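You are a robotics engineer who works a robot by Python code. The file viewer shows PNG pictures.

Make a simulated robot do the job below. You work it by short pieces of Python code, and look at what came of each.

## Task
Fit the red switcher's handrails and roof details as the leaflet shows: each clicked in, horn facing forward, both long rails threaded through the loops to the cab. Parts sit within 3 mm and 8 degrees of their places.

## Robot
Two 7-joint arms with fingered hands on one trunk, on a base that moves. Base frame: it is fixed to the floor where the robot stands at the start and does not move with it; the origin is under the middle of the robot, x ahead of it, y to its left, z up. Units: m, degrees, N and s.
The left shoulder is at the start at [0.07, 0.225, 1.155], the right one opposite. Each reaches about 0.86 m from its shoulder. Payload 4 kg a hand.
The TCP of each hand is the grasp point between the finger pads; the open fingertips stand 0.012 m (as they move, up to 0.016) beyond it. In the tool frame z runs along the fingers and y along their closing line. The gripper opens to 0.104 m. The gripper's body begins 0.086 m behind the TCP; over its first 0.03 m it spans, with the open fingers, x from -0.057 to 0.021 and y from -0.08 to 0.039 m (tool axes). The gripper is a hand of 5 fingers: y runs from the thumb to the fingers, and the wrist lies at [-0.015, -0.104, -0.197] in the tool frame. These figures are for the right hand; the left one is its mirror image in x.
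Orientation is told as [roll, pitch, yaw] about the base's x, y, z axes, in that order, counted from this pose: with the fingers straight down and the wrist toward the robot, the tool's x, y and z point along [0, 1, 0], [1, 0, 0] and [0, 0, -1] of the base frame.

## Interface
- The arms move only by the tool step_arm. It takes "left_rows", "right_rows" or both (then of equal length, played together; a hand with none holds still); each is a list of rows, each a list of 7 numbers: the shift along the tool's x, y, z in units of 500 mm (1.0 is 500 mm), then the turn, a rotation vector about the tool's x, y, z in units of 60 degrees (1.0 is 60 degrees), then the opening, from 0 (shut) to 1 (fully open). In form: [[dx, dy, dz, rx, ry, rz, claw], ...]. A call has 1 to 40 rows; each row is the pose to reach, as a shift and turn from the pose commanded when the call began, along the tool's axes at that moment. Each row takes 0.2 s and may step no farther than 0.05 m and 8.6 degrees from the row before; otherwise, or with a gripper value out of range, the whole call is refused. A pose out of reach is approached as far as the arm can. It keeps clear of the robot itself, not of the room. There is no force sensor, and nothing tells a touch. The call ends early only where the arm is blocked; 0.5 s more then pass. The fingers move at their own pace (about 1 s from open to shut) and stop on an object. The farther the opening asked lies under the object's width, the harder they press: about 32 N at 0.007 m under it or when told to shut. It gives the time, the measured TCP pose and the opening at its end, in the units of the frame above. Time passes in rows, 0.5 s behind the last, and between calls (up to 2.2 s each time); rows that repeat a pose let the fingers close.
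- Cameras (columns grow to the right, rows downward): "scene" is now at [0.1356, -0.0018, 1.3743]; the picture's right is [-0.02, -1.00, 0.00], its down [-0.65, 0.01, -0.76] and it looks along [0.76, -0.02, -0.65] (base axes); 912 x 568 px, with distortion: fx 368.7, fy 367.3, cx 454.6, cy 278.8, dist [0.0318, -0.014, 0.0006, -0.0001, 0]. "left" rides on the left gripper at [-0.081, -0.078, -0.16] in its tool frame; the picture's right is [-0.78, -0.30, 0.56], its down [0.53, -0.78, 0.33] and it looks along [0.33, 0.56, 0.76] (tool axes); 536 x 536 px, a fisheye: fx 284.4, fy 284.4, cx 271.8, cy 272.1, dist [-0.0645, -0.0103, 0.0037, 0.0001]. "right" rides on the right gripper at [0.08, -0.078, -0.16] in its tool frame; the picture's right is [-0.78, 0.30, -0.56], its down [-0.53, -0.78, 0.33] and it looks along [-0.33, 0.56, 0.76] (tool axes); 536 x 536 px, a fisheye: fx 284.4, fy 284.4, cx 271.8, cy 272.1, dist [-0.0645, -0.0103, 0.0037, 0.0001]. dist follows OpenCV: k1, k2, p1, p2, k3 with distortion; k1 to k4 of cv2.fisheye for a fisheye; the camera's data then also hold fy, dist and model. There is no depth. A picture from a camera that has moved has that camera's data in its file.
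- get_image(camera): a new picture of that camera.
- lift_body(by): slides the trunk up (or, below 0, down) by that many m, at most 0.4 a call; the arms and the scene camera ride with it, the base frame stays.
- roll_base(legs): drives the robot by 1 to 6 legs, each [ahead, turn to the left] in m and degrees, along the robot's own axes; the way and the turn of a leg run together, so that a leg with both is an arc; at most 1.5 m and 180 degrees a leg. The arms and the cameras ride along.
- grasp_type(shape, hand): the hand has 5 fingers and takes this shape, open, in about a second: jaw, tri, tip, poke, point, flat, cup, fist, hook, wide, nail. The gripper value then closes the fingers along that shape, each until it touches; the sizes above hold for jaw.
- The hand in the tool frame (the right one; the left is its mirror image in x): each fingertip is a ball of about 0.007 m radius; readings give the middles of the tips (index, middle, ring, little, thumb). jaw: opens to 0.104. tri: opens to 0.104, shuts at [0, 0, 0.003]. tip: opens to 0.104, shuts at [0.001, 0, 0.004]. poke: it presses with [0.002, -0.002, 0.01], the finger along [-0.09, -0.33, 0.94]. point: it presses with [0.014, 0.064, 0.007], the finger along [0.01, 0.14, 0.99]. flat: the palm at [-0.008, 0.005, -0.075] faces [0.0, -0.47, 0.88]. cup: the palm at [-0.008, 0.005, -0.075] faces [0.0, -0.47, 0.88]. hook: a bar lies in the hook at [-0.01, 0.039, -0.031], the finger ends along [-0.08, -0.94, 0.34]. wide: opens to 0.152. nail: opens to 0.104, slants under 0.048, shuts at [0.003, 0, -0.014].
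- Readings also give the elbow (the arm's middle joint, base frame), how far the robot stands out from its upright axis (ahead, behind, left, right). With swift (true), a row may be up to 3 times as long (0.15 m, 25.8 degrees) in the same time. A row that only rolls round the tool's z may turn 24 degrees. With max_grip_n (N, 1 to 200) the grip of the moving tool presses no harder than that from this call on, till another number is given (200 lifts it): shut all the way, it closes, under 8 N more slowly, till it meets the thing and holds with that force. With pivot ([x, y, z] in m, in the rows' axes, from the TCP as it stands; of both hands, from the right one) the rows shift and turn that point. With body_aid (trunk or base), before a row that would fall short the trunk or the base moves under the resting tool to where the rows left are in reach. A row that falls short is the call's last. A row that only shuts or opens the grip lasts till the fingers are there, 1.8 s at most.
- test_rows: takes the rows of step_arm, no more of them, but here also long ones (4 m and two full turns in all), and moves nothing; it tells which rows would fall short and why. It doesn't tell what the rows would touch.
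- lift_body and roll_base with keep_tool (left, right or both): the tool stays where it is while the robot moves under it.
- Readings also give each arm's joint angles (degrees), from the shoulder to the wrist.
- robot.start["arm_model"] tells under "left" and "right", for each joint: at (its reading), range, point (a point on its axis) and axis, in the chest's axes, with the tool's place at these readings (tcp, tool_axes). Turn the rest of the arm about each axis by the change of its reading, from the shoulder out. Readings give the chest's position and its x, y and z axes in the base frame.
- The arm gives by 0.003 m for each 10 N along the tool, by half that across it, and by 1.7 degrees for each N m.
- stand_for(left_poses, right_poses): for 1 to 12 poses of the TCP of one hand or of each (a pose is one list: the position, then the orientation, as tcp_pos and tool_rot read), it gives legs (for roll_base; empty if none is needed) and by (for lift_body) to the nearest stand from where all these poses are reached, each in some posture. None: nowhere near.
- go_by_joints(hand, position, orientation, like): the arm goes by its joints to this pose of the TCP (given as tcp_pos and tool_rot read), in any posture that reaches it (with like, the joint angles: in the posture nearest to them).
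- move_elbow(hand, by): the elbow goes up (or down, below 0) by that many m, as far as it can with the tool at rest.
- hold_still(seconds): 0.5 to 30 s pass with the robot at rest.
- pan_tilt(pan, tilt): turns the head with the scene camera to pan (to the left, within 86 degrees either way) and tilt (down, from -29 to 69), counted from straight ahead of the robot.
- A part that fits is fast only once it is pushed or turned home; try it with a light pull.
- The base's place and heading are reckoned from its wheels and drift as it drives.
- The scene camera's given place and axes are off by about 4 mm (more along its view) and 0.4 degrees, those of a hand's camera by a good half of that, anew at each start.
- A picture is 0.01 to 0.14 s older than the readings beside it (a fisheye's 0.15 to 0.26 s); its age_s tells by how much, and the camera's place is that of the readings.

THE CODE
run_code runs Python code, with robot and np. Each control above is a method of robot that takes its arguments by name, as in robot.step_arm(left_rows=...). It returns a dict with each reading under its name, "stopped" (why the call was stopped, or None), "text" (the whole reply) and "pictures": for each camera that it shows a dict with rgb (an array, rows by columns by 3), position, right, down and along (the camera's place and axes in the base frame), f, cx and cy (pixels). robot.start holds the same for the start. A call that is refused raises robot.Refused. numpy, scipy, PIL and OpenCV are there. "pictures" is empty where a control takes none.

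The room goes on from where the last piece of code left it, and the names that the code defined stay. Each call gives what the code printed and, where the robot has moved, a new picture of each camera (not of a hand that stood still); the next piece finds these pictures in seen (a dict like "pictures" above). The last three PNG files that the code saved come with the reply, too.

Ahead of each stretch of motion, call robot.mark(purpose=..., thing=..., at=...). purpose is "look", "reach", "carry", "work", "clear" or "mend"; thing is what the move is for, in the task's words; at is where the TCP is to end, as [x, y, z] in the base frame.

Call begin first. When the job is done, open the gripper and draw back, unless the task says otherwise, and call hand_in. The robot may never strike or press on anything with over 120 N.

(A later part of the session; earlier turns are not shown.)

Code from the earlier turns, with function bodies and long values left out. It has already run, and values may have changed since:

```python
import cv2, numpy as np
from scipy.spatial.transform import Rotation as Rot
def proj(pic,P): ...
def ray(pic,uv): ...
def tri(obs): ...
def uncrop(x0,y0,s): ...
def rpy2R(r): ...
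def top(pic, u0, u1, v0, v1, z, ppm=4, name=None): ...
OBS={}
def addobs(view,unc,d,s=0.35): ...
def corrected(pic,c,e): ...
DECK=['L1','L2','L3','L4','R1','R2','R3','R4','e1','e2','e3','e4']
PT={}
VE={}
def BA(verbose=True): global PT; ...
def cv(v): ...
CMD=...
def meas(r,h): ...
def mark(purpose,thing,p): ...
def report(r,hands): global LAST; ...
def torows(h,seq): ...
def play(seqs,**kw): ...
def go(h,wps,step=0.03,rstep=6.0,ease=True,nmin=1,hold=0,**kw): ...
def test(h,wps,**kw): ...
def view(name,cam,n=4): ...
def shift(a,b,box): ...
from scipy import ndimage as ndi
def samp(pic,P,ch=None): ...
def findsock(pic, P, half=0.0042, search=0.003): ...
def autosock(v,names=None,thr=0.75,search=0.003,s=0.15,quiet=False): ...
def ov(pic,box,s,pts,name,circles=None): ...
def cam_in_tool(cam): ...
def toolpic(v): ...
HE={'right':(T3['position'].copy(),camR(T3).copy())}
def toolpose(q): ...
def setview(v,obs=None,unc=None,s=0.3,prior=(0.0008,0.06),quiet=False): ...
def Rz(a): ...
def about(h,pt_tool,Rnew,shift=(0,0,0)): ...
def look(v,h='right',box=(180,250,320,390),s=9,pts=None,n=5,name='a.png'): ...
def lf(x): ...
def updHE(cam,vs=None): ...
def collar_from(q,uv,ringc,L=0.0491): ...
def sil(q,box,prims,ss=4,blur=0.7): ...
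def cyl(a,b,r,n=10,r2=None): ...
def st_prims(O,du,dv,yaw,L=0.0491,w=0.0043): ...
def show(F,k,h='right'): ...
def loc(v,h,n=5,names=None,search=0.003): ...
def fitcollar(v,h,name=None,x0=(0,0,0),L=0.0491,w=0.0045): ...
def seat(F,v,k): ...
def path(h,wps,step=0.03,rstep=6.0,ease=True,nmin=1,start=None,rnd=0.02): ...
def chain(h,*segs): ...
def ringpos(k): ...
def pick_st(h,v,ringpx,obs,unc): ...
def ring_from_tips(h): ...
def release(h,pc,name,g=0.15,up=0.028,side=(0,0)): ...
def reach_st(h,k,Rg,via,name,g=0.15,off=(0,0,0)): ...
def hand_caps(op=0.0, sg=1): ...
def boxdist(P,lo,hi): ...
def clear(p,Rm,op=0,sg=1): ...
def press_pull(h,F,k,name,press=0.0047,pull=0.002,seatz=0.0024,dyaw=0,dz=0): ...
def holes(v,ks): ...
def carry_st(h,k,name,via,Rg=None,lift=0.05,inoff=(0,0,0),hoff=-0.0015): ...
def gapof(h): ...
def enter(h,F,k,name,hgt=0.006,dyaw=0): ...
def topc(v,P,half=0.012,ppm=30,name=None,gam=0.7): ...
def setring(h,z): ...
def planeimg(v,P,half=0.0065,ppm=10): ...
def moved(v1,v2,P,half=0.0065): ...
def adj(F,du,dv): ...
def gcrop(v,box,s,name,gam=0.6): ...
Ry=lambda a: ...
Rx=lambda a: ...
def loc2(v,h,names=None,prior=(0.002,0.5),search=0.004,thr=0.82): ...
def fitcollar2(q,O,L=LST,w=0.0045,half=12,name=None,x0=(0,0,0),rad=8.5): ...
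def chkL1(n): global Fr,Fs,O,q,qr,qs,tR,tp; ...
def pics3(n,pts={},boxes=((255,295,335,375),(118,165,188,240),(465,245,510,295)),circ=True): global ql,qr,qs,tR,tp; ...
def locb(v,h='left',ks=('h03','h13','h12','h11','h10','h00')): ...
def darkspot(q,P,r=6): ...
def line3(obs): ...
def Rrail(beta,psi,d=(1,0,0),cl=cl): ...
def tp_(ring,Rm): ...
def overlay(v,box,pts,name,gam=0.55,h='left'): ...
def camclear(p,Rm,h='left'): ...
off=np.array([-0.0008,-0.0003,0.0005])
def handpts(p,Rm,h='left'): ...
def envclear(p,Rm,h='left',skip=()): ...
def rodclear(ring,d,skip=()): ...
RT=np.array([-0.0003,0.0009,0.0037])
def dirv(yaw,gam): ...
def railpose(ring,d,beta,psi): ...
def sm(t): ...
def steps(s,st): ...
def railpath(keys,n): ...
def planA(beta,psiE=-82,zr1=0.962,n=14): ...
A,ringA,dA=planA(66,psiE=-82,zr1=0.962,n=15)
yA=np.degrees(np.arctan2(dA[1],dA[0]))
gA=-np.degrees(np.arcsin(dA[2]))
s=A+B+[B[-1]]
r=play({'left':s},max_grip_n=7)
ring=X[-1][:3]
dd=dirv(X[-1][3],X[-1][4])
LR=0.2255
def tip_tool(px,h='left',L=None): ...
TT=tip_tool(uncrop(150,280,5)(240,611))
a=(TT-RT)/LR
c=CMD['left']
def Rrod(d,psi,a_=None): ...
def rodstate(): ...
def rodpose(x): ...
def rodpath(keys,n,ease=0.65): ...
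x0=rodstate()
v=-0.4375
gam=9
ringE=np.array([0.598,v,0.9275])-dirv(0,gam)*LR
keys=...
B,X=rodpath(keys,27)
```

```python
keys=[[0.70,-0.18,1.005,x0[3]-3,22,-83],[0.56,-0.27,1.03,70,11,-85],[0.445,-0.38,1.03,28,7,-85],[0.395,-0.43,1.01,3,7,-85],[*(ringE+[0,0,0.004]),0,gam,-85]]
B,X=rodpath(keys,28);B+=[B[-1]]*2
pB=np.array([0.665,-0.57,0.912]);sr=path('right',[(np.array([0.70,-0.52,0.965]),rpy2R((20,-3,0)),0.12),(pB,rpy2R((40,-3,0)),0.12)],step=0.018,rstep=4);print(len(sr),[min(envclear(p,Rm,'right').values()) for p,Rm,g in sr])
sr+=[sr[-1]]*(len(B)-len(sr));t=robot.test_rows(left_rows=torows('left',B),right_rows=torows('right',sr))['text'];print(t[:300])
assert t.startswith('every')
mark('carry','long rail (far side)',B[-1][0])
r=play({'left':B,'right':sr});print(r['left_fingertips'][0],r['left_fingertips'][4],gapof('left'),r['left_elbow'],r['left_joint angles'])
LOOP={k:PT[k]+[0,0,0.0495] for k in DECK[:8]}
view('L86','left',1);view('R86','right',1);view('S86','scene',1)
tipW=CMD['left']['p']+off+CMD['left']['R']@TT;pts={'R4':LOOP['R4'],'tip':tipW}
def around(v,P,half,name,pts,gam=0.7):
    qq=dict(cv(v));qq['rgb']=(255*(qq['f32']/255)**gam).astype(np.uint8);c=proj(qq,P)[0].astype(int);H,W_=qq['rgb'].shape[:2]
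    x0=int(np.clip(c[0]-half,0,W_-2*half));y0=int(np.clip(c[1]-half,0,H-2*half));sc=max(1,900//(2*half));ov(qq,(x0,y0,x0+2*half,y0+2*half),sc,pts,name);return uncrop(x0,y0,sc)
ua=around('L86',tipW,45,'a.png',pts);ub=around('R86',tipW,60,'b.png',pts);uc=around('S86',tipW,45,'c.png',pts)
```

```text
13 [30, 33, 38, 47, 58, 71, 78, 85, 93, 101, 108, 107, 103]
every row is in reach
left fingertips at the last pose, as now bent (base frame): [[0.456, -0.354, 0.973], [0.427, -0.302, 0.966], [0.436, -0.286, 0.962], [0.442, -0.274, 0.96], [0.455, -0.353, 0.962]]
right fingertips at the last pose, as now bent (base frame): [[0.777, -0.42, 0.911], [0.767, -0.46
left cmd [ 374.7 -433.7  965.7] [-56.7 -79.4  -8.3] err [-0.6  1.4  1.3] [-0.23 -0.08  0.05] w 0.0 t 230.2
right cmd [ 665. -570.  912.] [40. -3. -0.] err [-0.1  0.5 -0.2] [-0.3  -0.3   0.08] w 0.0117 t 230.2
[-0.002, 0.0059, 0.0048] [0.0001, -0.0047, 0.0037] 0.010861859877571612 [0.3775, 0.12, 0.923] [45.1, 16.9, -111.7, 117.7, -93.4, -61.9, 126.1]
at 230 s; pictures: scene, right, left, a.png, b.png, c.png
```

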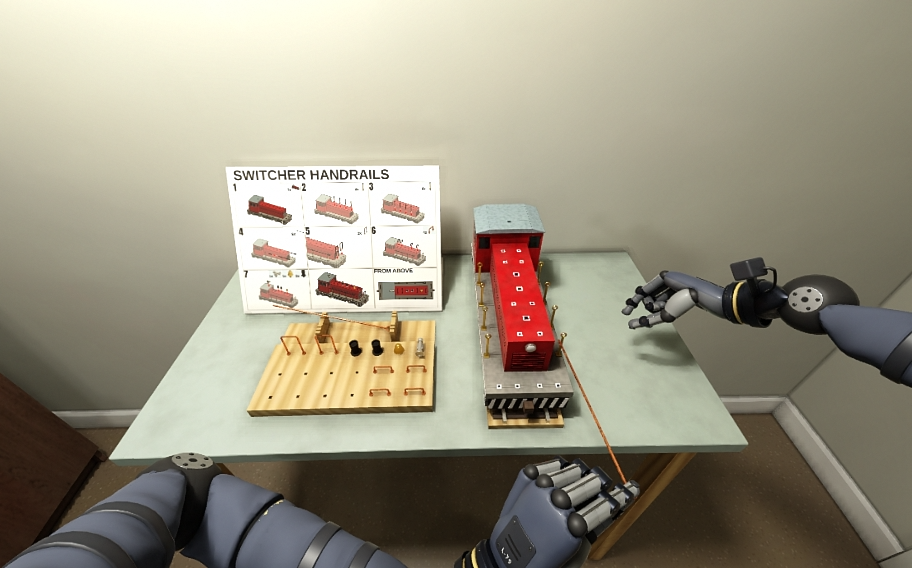

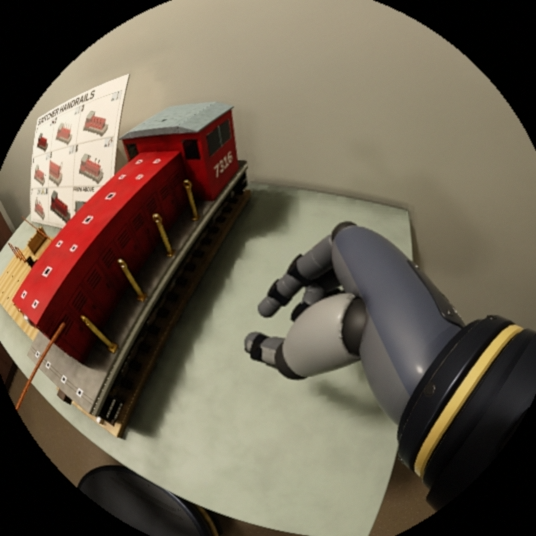

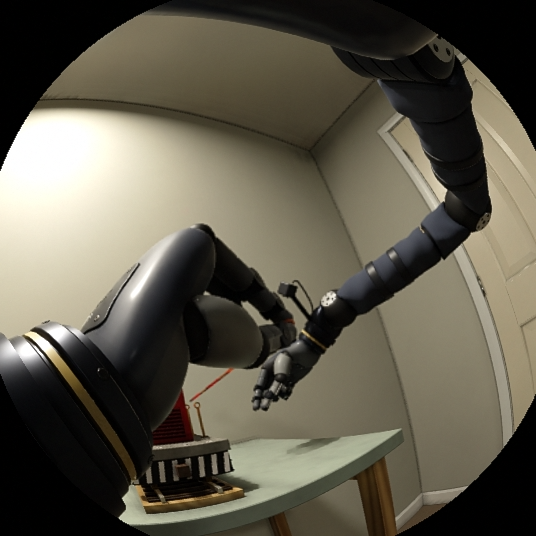

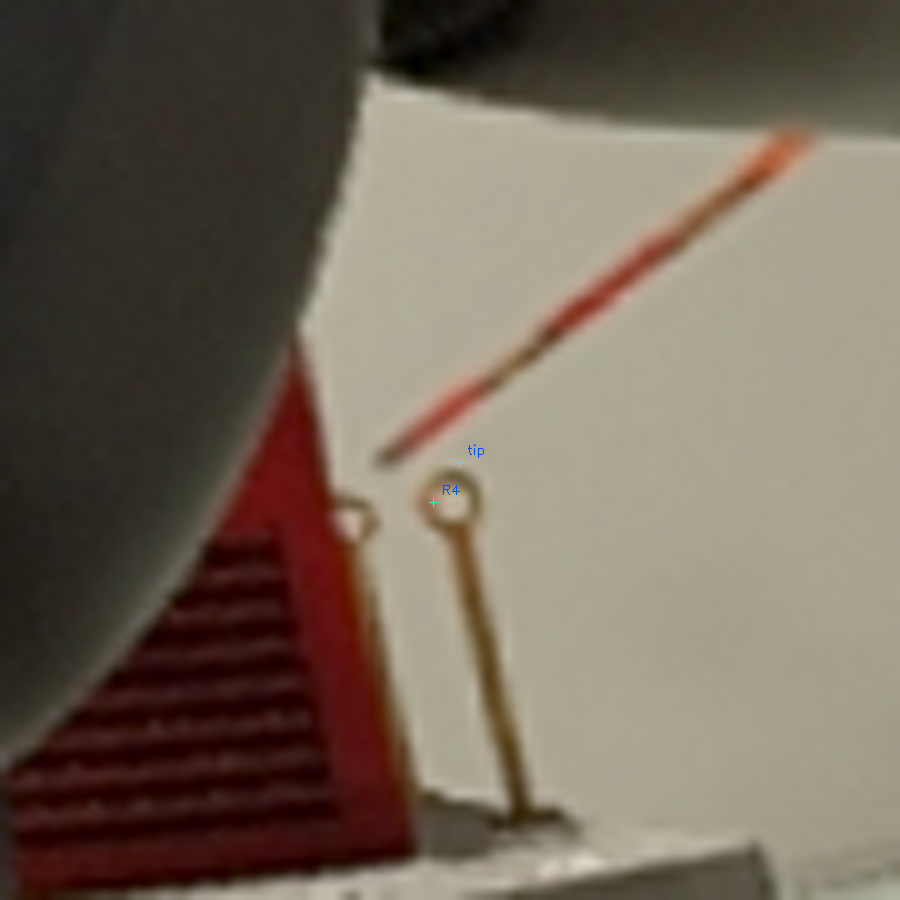

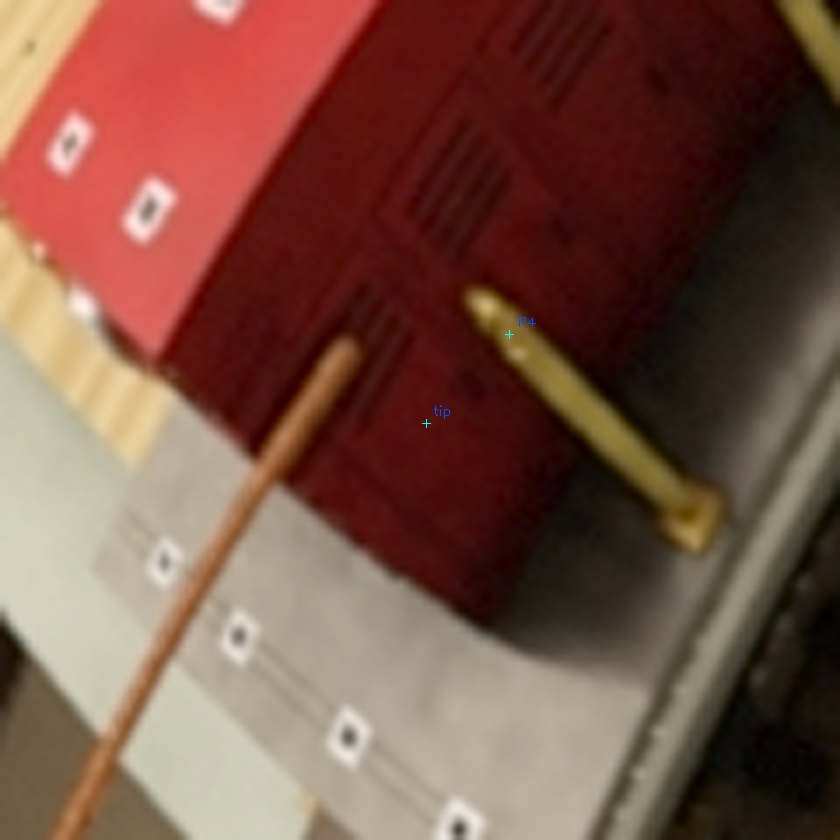

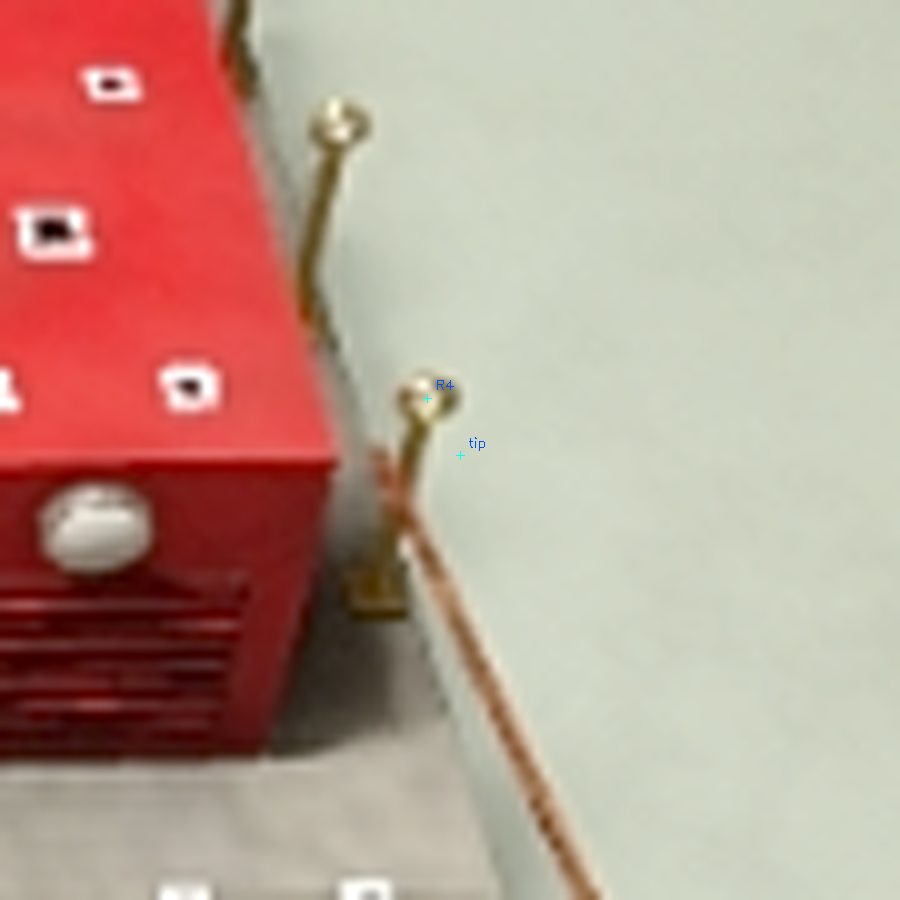

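```python
qr=loc2('R86','right',search=0.005);qs=loc2('S86','scene',prior=(0.001,0.06));view('L86','left',6)
# left camera: tie its pose to the two loops it sees
PT['lpR4']=LOOP['R4'];PT['lpR3']=LOOP['R3'];OBS[('L86','lpR4')]=(ua(451,499),0.15);OBS[('L86','lpR3')]=(ua(350,520),0.2);setview('L86',prior=(0.001,0.2));ql=cv('L86')
tp,tR=toolpose(ql);print('tool-cmd',(tp-CMD['left']['p'])*1000,np.degrees(Rot.from_matrix(tR@CMD['left']['R'].T).as_rotvec()))
T,e=tri([(ql,ua(379,464)),(qr,ub(352,339)),(qs,uc(377,452))]);print('tip-R4',(T-LOOP['R4'])*1000,e)
P,d_,e=line3([(ql,ua(379,464),ua(790,143)),(qr,ub(348,346),ub(66,835)),(qs,uc(377,452),uc(591,898))]);d_*=np.sign(d_[0]);print('dir',d_,np.degrees(np.arctan2(d_[1],d_[0])),-np.degrees(np.arcsin(d_[2])),e*1000)
ringE=T-d_*0.2265;print('ring',ringE*1000,'in tool',tR.T@(ringE-tp)*1000,'tip in tool',tR.T@(T-tp)*1000)
P2,e=tri([(ql,ua(451,499)),(qr,ub(503,328)),(qs,uc(428,396))]);print('R4',(P2-LOOP['R4'])*1000,e)
ov(qr,(60,160,220,360),5,{'_'+k:LOOP[k] for k in('R1','R2','R3','R4')},'a.png');
```

```text
R86 n 11 rms 0.05 [-0.01  0.04 -0.08] [-0.2 -0.4 -1.7]
S86 n 13 rms 0.08 [-0.01 -0.01  0.  ] [ 0.2 -0.  -0. ]
L86 n 2 rms 0.1 [-0.04 -0.23  0.13] [ 0.2  0.7 -0.3]
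tool-cmd [-0.5978  1.9342 -1.2699] [-0.2054 -0.0727  0.1483]
tip-R4 [-14.0494  13.2765   6.1827] [array([ 0. , -0.3]), array([0.4, 2. ]), array([-0.6, -0.9])]
dir [ 0.987   0.0608 -0.1485] 3.5245999344324828 8.537732818924304 [-1.0637 -1.0841  0.1611]
ring [ 375.9445 -437.7849  966.4739] in tool [-1.1918  2.469   6.0323] tip in tool [209.1612   9.5447  89.7209]
R4 [ 0.0365 -0.2102 -0.1376] [array([0.2, 0.2]), array([-0.3, -0.8]), array([0.1, 0.2])]
at 230 s; pictures: a.png
```

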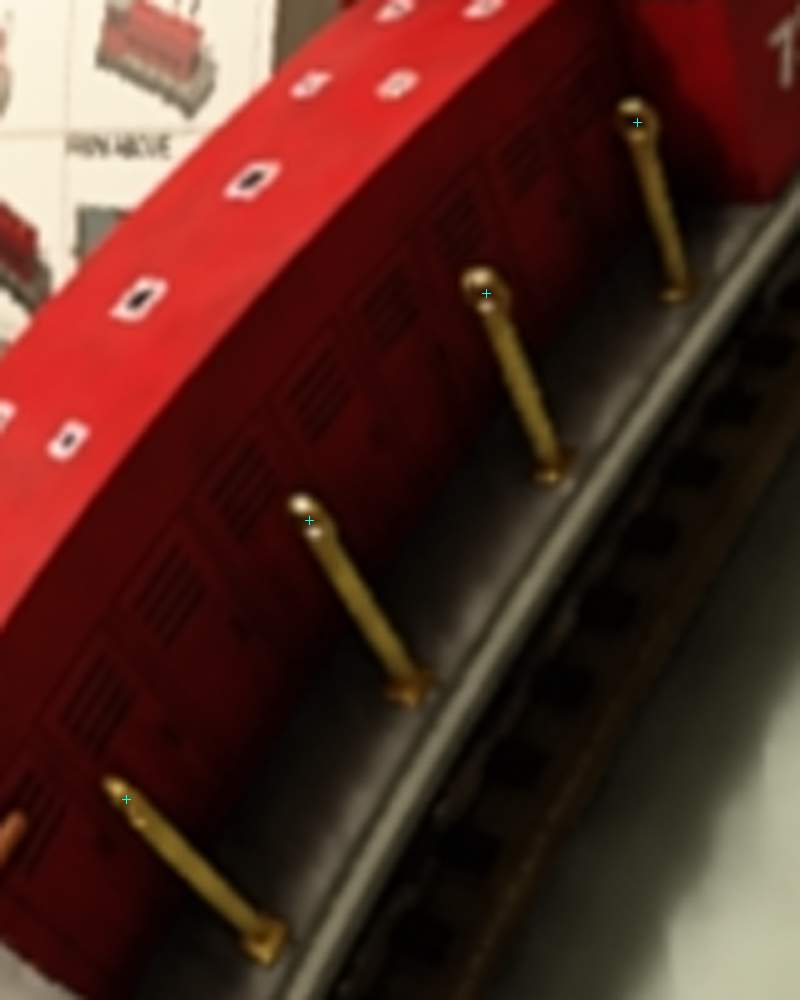

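```python
off=tp-CMD['left']['p'];RT=np.array([-0.0011,0.0012,0.0052]);TT=CMD['left']['R'].T@(T-tp);LR=np.linalg.norm(TT-RT);a=(TT-RT)/LR;x0=rodstate();print(LR,np.round(x0,4))
gam=x0[4];ringE=LOOP['R4']+[0,0,0.0004]-dirv(0,gam)*(LR+0.0065)
B,X=rodpath([[*ringE,0,gam,x0[5]]],6,ease=0.9);B+=[B[-1]]*2
mark('carry','long rail (far side)',B[-1][0])
r=play({'left':B});print(r['left_fingertips'][0],r['left_fingertips'][4],gapof('left'))
def railpics(n,P,pts,half=(25,30,22)):
    global qr,qs,ql,ua,ub,uc
    qr=loc2('R%d'%n,'right');qs=loc2('S%d'%n,'scene',prior=(0.001,0.06));view('L%d'%n,'left',6);ql=cv('L%d'%n)
    ua=around('L%d'%n,P,half[0],'a.png',pts);ub=around('R%d'%n,P,half[1],'b.png',pts);uc=around('S%d'%n,P,half[2],'c.png',pts)
tipW=CMD['left']['p']+off+CMD['left']['R']@TT
railpics(87,tipW,{'_R4':LOOP['R4'],'_tip':tipW})
```

```text
0.22677651751025635 [  0.3754  -0.437    0.9653   3.3093   8.2204 -84.7   ]
left cmd [ 382.2 -433.9  960.9] [-56.8 -79.4 -11.5] err [0.2 0.4 0.4] [-0.2   0.14  0.05] w 0.0 t 231.9
[-0.002, 0.0059, 0.0048] [0.0001, -0.0047, 0.0037] 0.010861859877571612
R87 n 11 rms 0.05 [ 0.    0.02 -0.07] [-0.2 -0.4 -1.9]
S87 n 13 rms 0.07 [-0.01 -0.01  0.  ] [ 0.2 -0.  -0. ]
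at 232 s; pictures: scene, left, a.png, b.png, c.png
```

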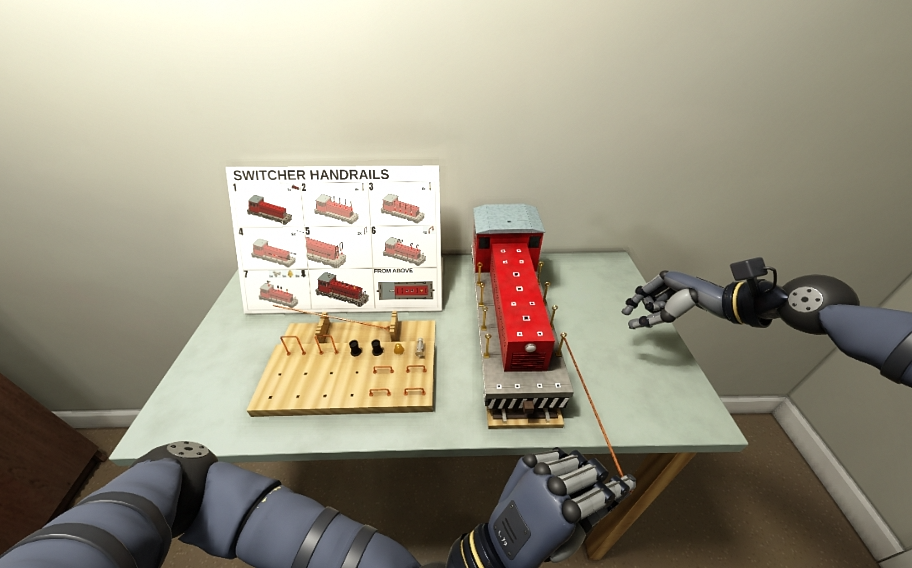

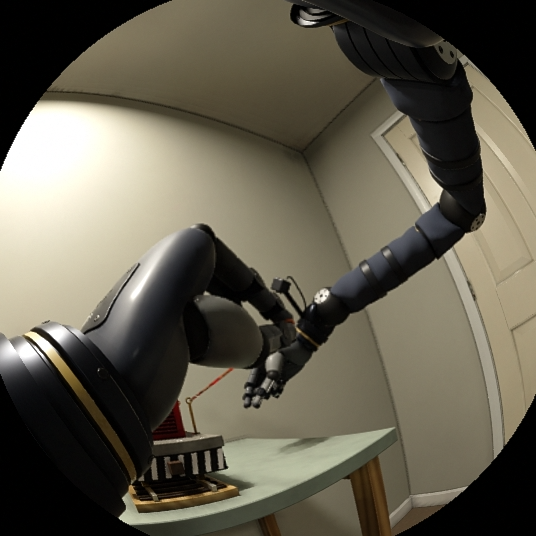

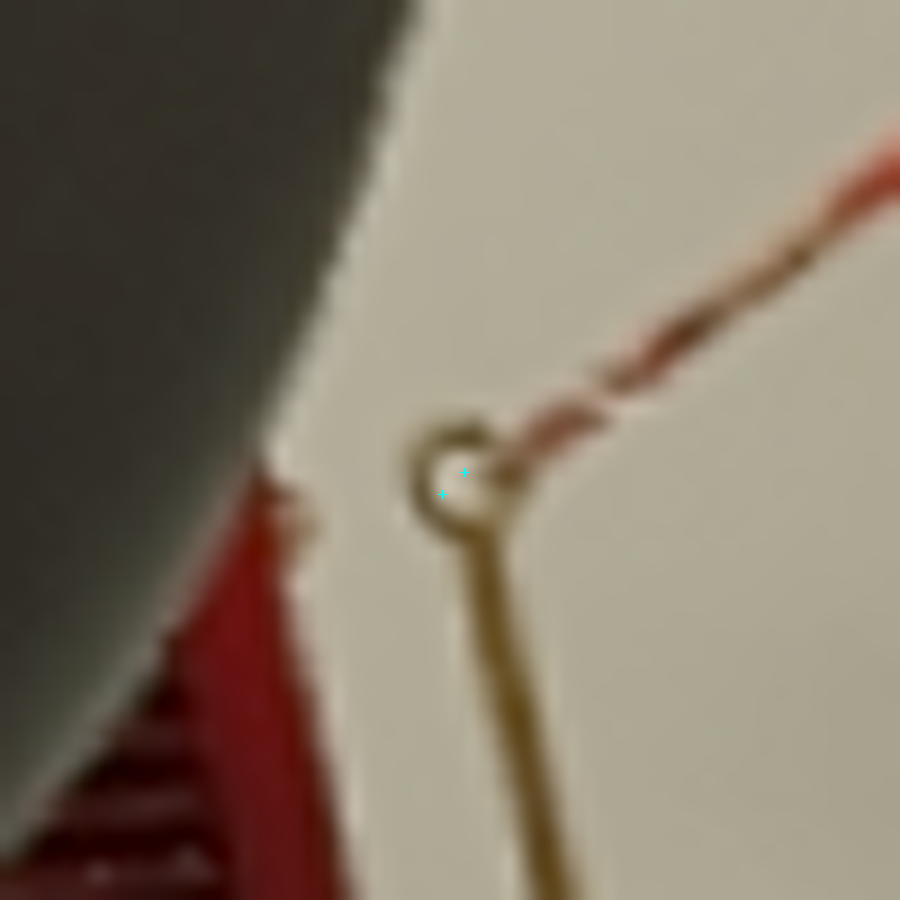

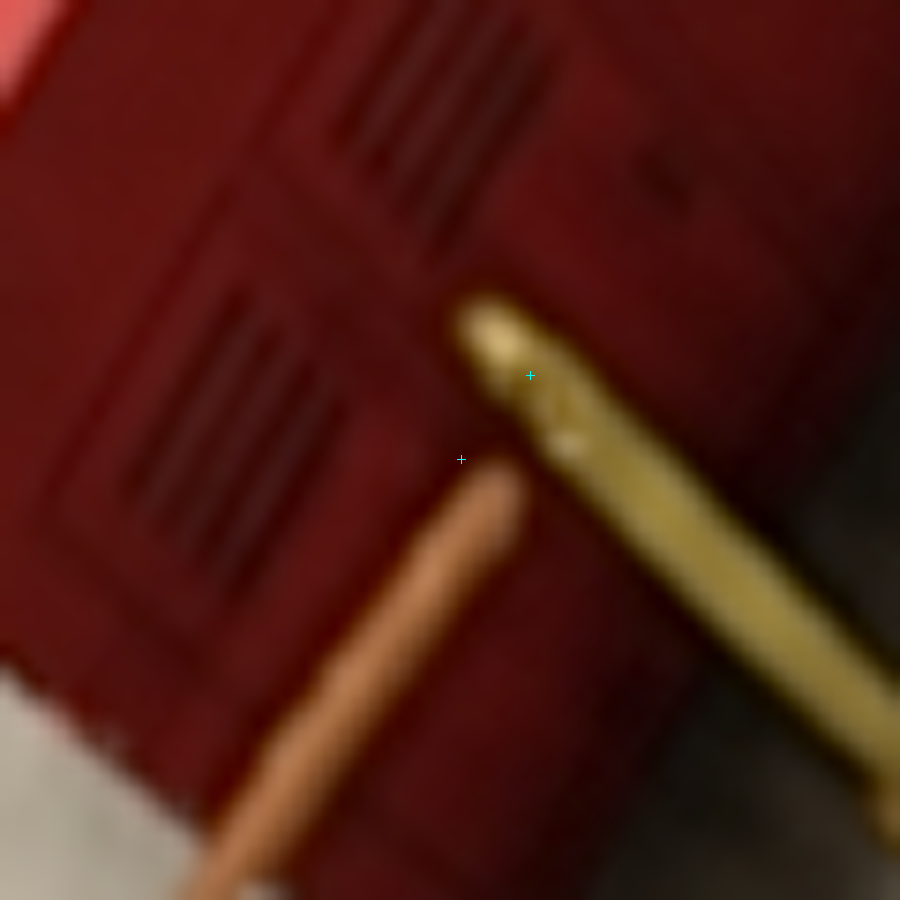

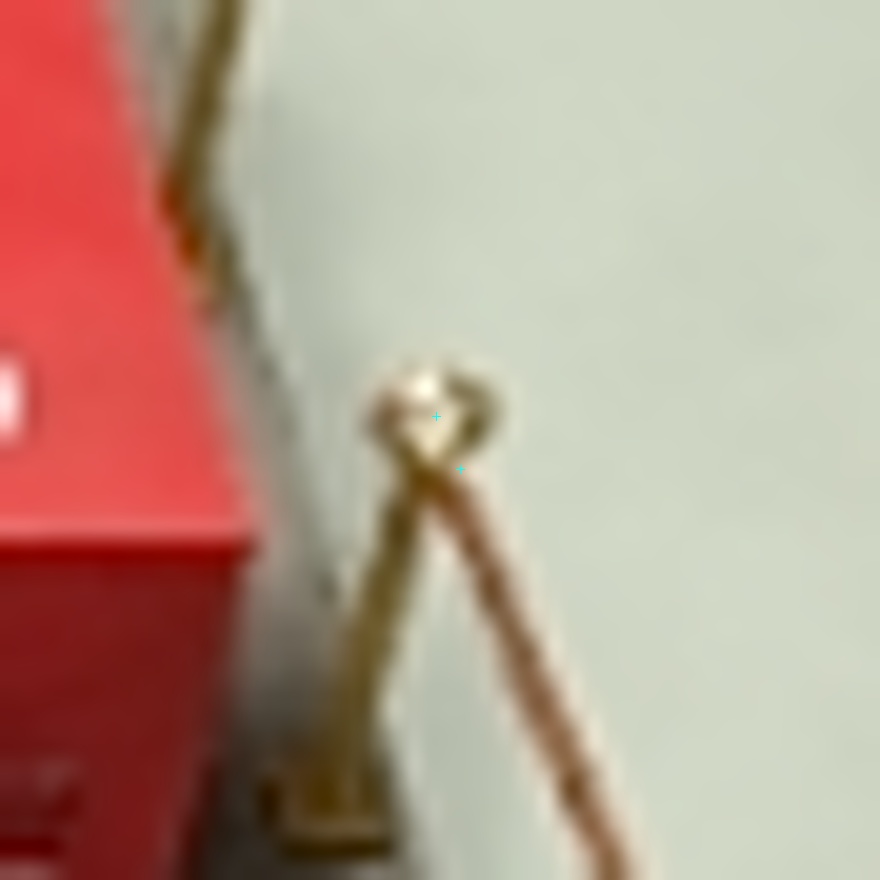

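```python
def linefit(q,p0,p1,w=4,mode='copper'):
    """sub-pixel centre line of the rod between two pixels (straight in 3D)"""
    r0,r1=ray(q,p0)[0],ray(q,p1)[0];n=int(np.hypot(*(np.array(p1)-p0)))
    for it in range(2):
        t=np.linspace(0,1,n);c=proj(q,q['position']+np.outer(1-t,r0)+np.outer(t,r1));tg=np.gradient(c,axis=0);tg/=np.linalg.norm(tg,axis=1)[:,None];nr=np.c_[-tg[:,1],tg[:,0]]
        s=np.arange(-w,w+.01,0.25);XY=c[:,None]+s[None,:,None]*nr[:,None]
        I=np.stack([ndi.map_coordinates(q['f32'][...,k],[XY[...,1],XY[...,0]],order=1) for k in range(3)],-1)
        bg=I[:,:2].mean(1)[:,None]*(0.5-s/(2*w))[None,:,None]+I[:,-2:].mean(1)[:,None]*(0.5+s/(2*w))[None,:,None]
        D=np.linalg.norm(I-bg,axis=2);Wt=np.clip(D-0.3*D.max(1)[:,None],0,None);o=(Wt*s).sum(1)/Wt.sum(1)
        R_=ray(q,c+o[:,None]*nr);keep=np.ones(n,bool)
        for _ in range(3):
            N=np.linalg.svd(R_[keep])[2][-1];e=R_@N*q['f'];keep=np.abs(e)<max(0.25,2*e[keep].std())
        r0=r0-N*(N@r0);r1=r1-N*(N@r1)
    return N,float(e[keep].std())
def rodsolve(planes,u,prior=None):
    """planes: (normal, camera position, weight); returns v,z of the rod at u"""
    A_=np.array([[N[1]*w,N[2]*w] for N,C,w in planes]);b=np.array([(N@C-N[0]*u)*w for N,C,w in planes]);x=np.linalg.lstsq(A_,b,rcond=None)[0]
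    return np.r_[u,x],(A_@x-b)*1000
OBS[('L87','lpR4')]=(ua(466,482),0.1);setview('L87',prior=(0.001,0.2));ql=cv('L87')
PL=[]
for q,p0,p1,w in((ql,ua(560,425),ua(890,175),4),(qr,ub(490,505),ub(215,885),6),(qs,uc(460,530),np.array([620,468]),3.5)):
    N,e=linefit(q,p0,p1,w);PL.append((N,q['position'],1));print(N.round(3),round(e,2),'loop off plane mm',round(N@(LOOP['R4']-q['position'])*1000,2))
for pl in(PL,PL[1:],PL[:2],PL[::2]):
    P,e=rodsolve(pl,LOOP['R4'][0]);P2,e2=rodsolve(pl,0.385);print((P-LOOP['R4'])*1000,e,P2*1000)
print(ql['position'],qr['position']);print(ua(485,480))
```

```text
L87 n 1 rms 0.01 [-0.11 -0.17  0.05] [ 0.2  0.6 -0.3]
[0.129 0.476 0.87 ] 0.17 loop off plane mm 1.16
[0.116 0.655 0.747] 0.12 loop off plane mm 2.22
[ 0.066 -0.909  0.411] 0.09 loop off plane mm 1.14
[ 0.      0.116  -2.1521] [-0.6587  0.6855  0.1489] [ 385.     -437.7411  959.611 ]
[ 0.     -0.0639 -2.9125] [0. 0.] [ 385.     -437.7188  959.7057]
[ 0.     -4.9603  1.3843] [0. 0.] [ 385.     -437.1094  959.1709]
[ 0.      0.5215 -1.6169] [0. 0.] [ 385.     -437.7916  959.5444]
[ 0.2388 -0.3129  0.9129] [ 0.5771 -0.6096  1.0806]
[189.4722 400.1944]
at 232 s; pictures: none, as the robot has not moved
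```

```python
c=CMD['left'];dW=c['R']@a;p=c['p']+[0,0,0.0024]
s=[(c['p']+[0,0,0.0018],c['R'],0),(p,c['R'],0)]+[(p+dW*x,c['R'],0) for x in(0.001,0.004,0.008,0.012,0.0135,0.0135,0.0135)]
mark('work','thread the long rail through the far loops',s[-1][0])
r=play({'left':s});print(r['left_fingertips'][0],r['left_fingertips'][4],gapof('left'))
railpics(88,LOOP['R4'],{'_R4':LOOP['R4']})
```

```text
left cmd [ 395.6 -433.9  961.3] [-56.8 -79.4 -11.5] err [-0.2  0.8  0.2] [-0.2   0.14  0.15] w 0.0 t 233.8
[-0.002, 0.0059, 0.0048] [0.0001, -0.0047, 0.0037] 0.010861859877571612
R88 n 11 rms 0.06 [-0.02  0.08 -0.09] [-0.2 -0.3 -1.7]
S88 n 13 rms 0.08 [-0.01 -0.01  0.  ] [ 0.2 -0.  -0. ]
at 234 s; pictures: scene, left, a.png, b.png, c.png
```

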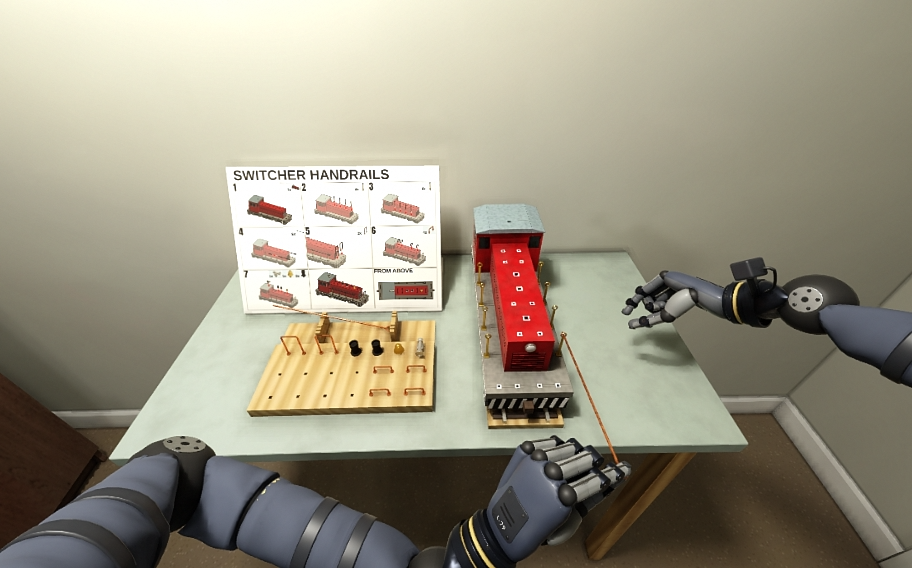

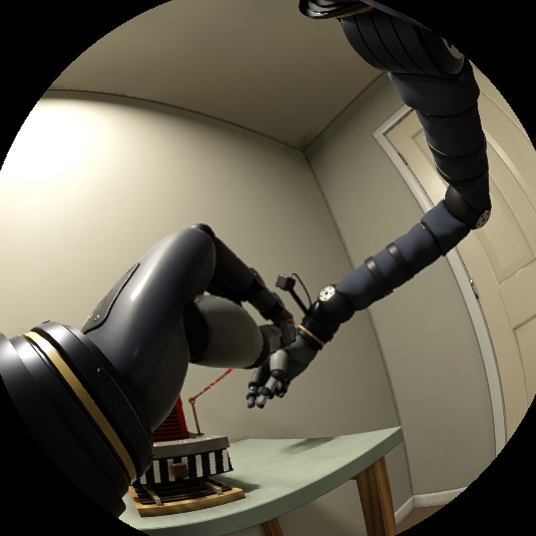

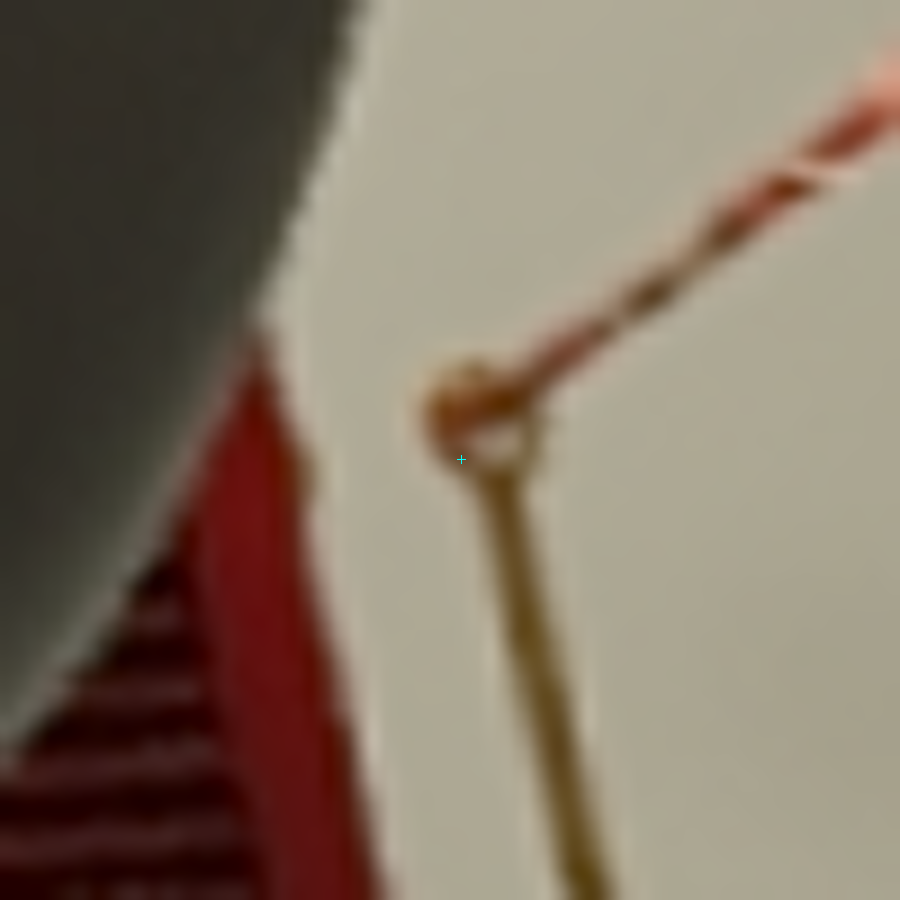

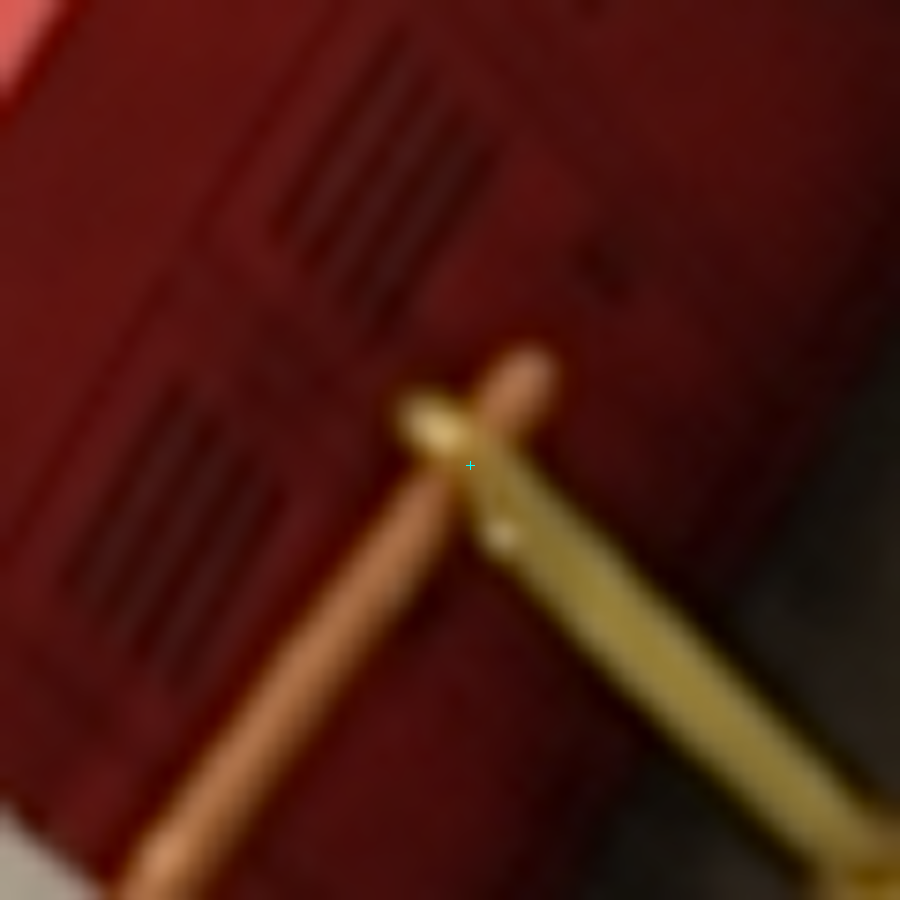

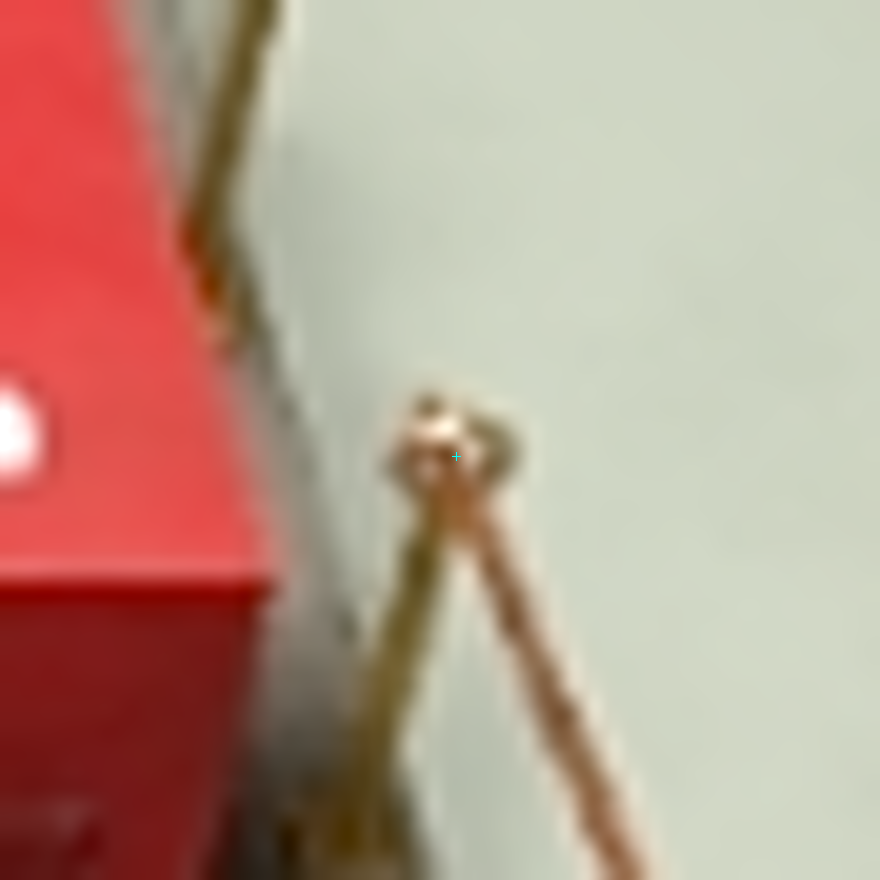

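```python
from scipy.interpolate import PchipInterpolator
x0=rodstate();print(np.round(x0,4),a)
def threadpose(u,dv,dz,psi,ay,side,beta=None,drop=-0.0008):
    """ring at (u, loop v+dv, loop z+dz), the rod through the first loop"""
    L4=LOOP[side+'4'];sl=(LOOP[side+'1'][1]-L4[1])/0.18;ring=np.array([u,L4[1]+sl*(u-L4[0])+dv,L4[2]+dz]);dW=L4+[0,0,drop]-ring if u<0.56 else np.array([1,sl,0]);dW/=np.linalg.norm(dW)
    b=np.arctan2(a[0],a[2]) if beta is None else np.radians(beta);a_=np.array([np.sin(b)*np.sqrt(1-ay*ay),ay,np.cos(b)*np.sqrt(1-ay*ay)])
    Rm=Rrod(dW,psi,a_);return (ring-off-Rm@RT,Rm,0)
def threadpath(K,n,side,ease=0.6,hold=2):
    K=np.array(K,float);w=np.r_[0,np.cumsum(np.maximum(np.abs(np.diff(K[:,0]))/0.012,np.abs(np.diff(K[:,3]))/6))];f=PchipInterpolator(w/w[-1],K)
    t=np.arange(1,n+1)/n;s=[threadpose(*x,side) for x in f((1-ease)*t+ease*sm(t))];return s+[s[-1]]*hold
k0=[x0[0],x0[1]-LOOP['R4'][1],x0[2]-LOOP['R4'][2],x0[5],a[1]];print(k0)
TK=[0.4405,0,-0.005,0,0.09]
s=threadpath([k0,[0.408,0,0.027,-76,0.045],[0.425,0,0.008,-42,0.07],TK],17,'R')
print(steps(s,(CMD['left']['p'],CMD['left']['R'])));t=robot.test_rows(left_rows=torows('left',s))['text'];print(t[:300]);assert t.startswith('every')
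mark('work','thread the long rail through the far loops',s[-1][0])
r=play({'left':s});print(r['left_fingertips'][0],r['left_fingertips'][4],gapof('left'),r['left_joint angles'])
railpics(89,LOOP['R3']-[0.02,0,0],{'_R4':LOOP['R4'],'_R3':LOOP['R3']},half=(35,60,30))
```

```text
[  0.396   -0.4373   0.9609   0.       8.2204 -84.7   ] [0.928  0.0379 0.3708]
[np.float64(0.3960419007219918), np.float64(0.0), np.float64(0.034224082156953606), np.float64(-84.700000000002), np.float64(0.03788073705366214)]
[(4, np.float64(2.6)), (6, np.float64(3.5)), (5, np.float64(4.3)), (4, np.float64(5.0)), (4, np.float64(5.5)), (4, np.float64(6.0)), (4, np.float64(6.3)), (4, np.float64(6.4)), (3, np.float64(6.5)), (3, np.float64(6.4)), (3, np.float64(6.3)), (3, np.float64(5.9)), (2, np.float64(5.5)), (2, np.float64(4.9)), (2, np.float64(4.3)), (1, np.float64(3.4)), (1, np.float64(2.5)), (0, np.float64(0.0)), (0, np.float64(0.0))]
every row is in reach
left fingertips at the last pose, as now bent (base frame): [[0.52, -0.346, 0.923], [0.503, -0.338, 0.982], [0.514, -0.331, 0.995], [0.522, -0.327, 1.004], [0.518, -0.335, 0.925]]
left cmd [ 440.  -437.5  928.1] [ 22.9  -3.3 -85. ] err [-1.5  0.2  0.8] [-0.11  0.17 -0.08] w 0.0 t 237.7
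[-0.0019, 0.0049, 0.0041] [-0.0004, -0.005, 0.0041] 0.010012991560967181 [113.6, -6.2, -113.6, 119.9, 41.7, -46.0, 64.4]
R89 n 11 rms 0.05 [-0.02  0.05 -0.05] [-0.3 -0.8 -2.1]
S89 n 11 rms 0.09 [-0.02  0.   -0.  ] [ 0.5 -0.  -0.4]
at 238 s; pictures: scene, left, a.png, b.png, c.png
```

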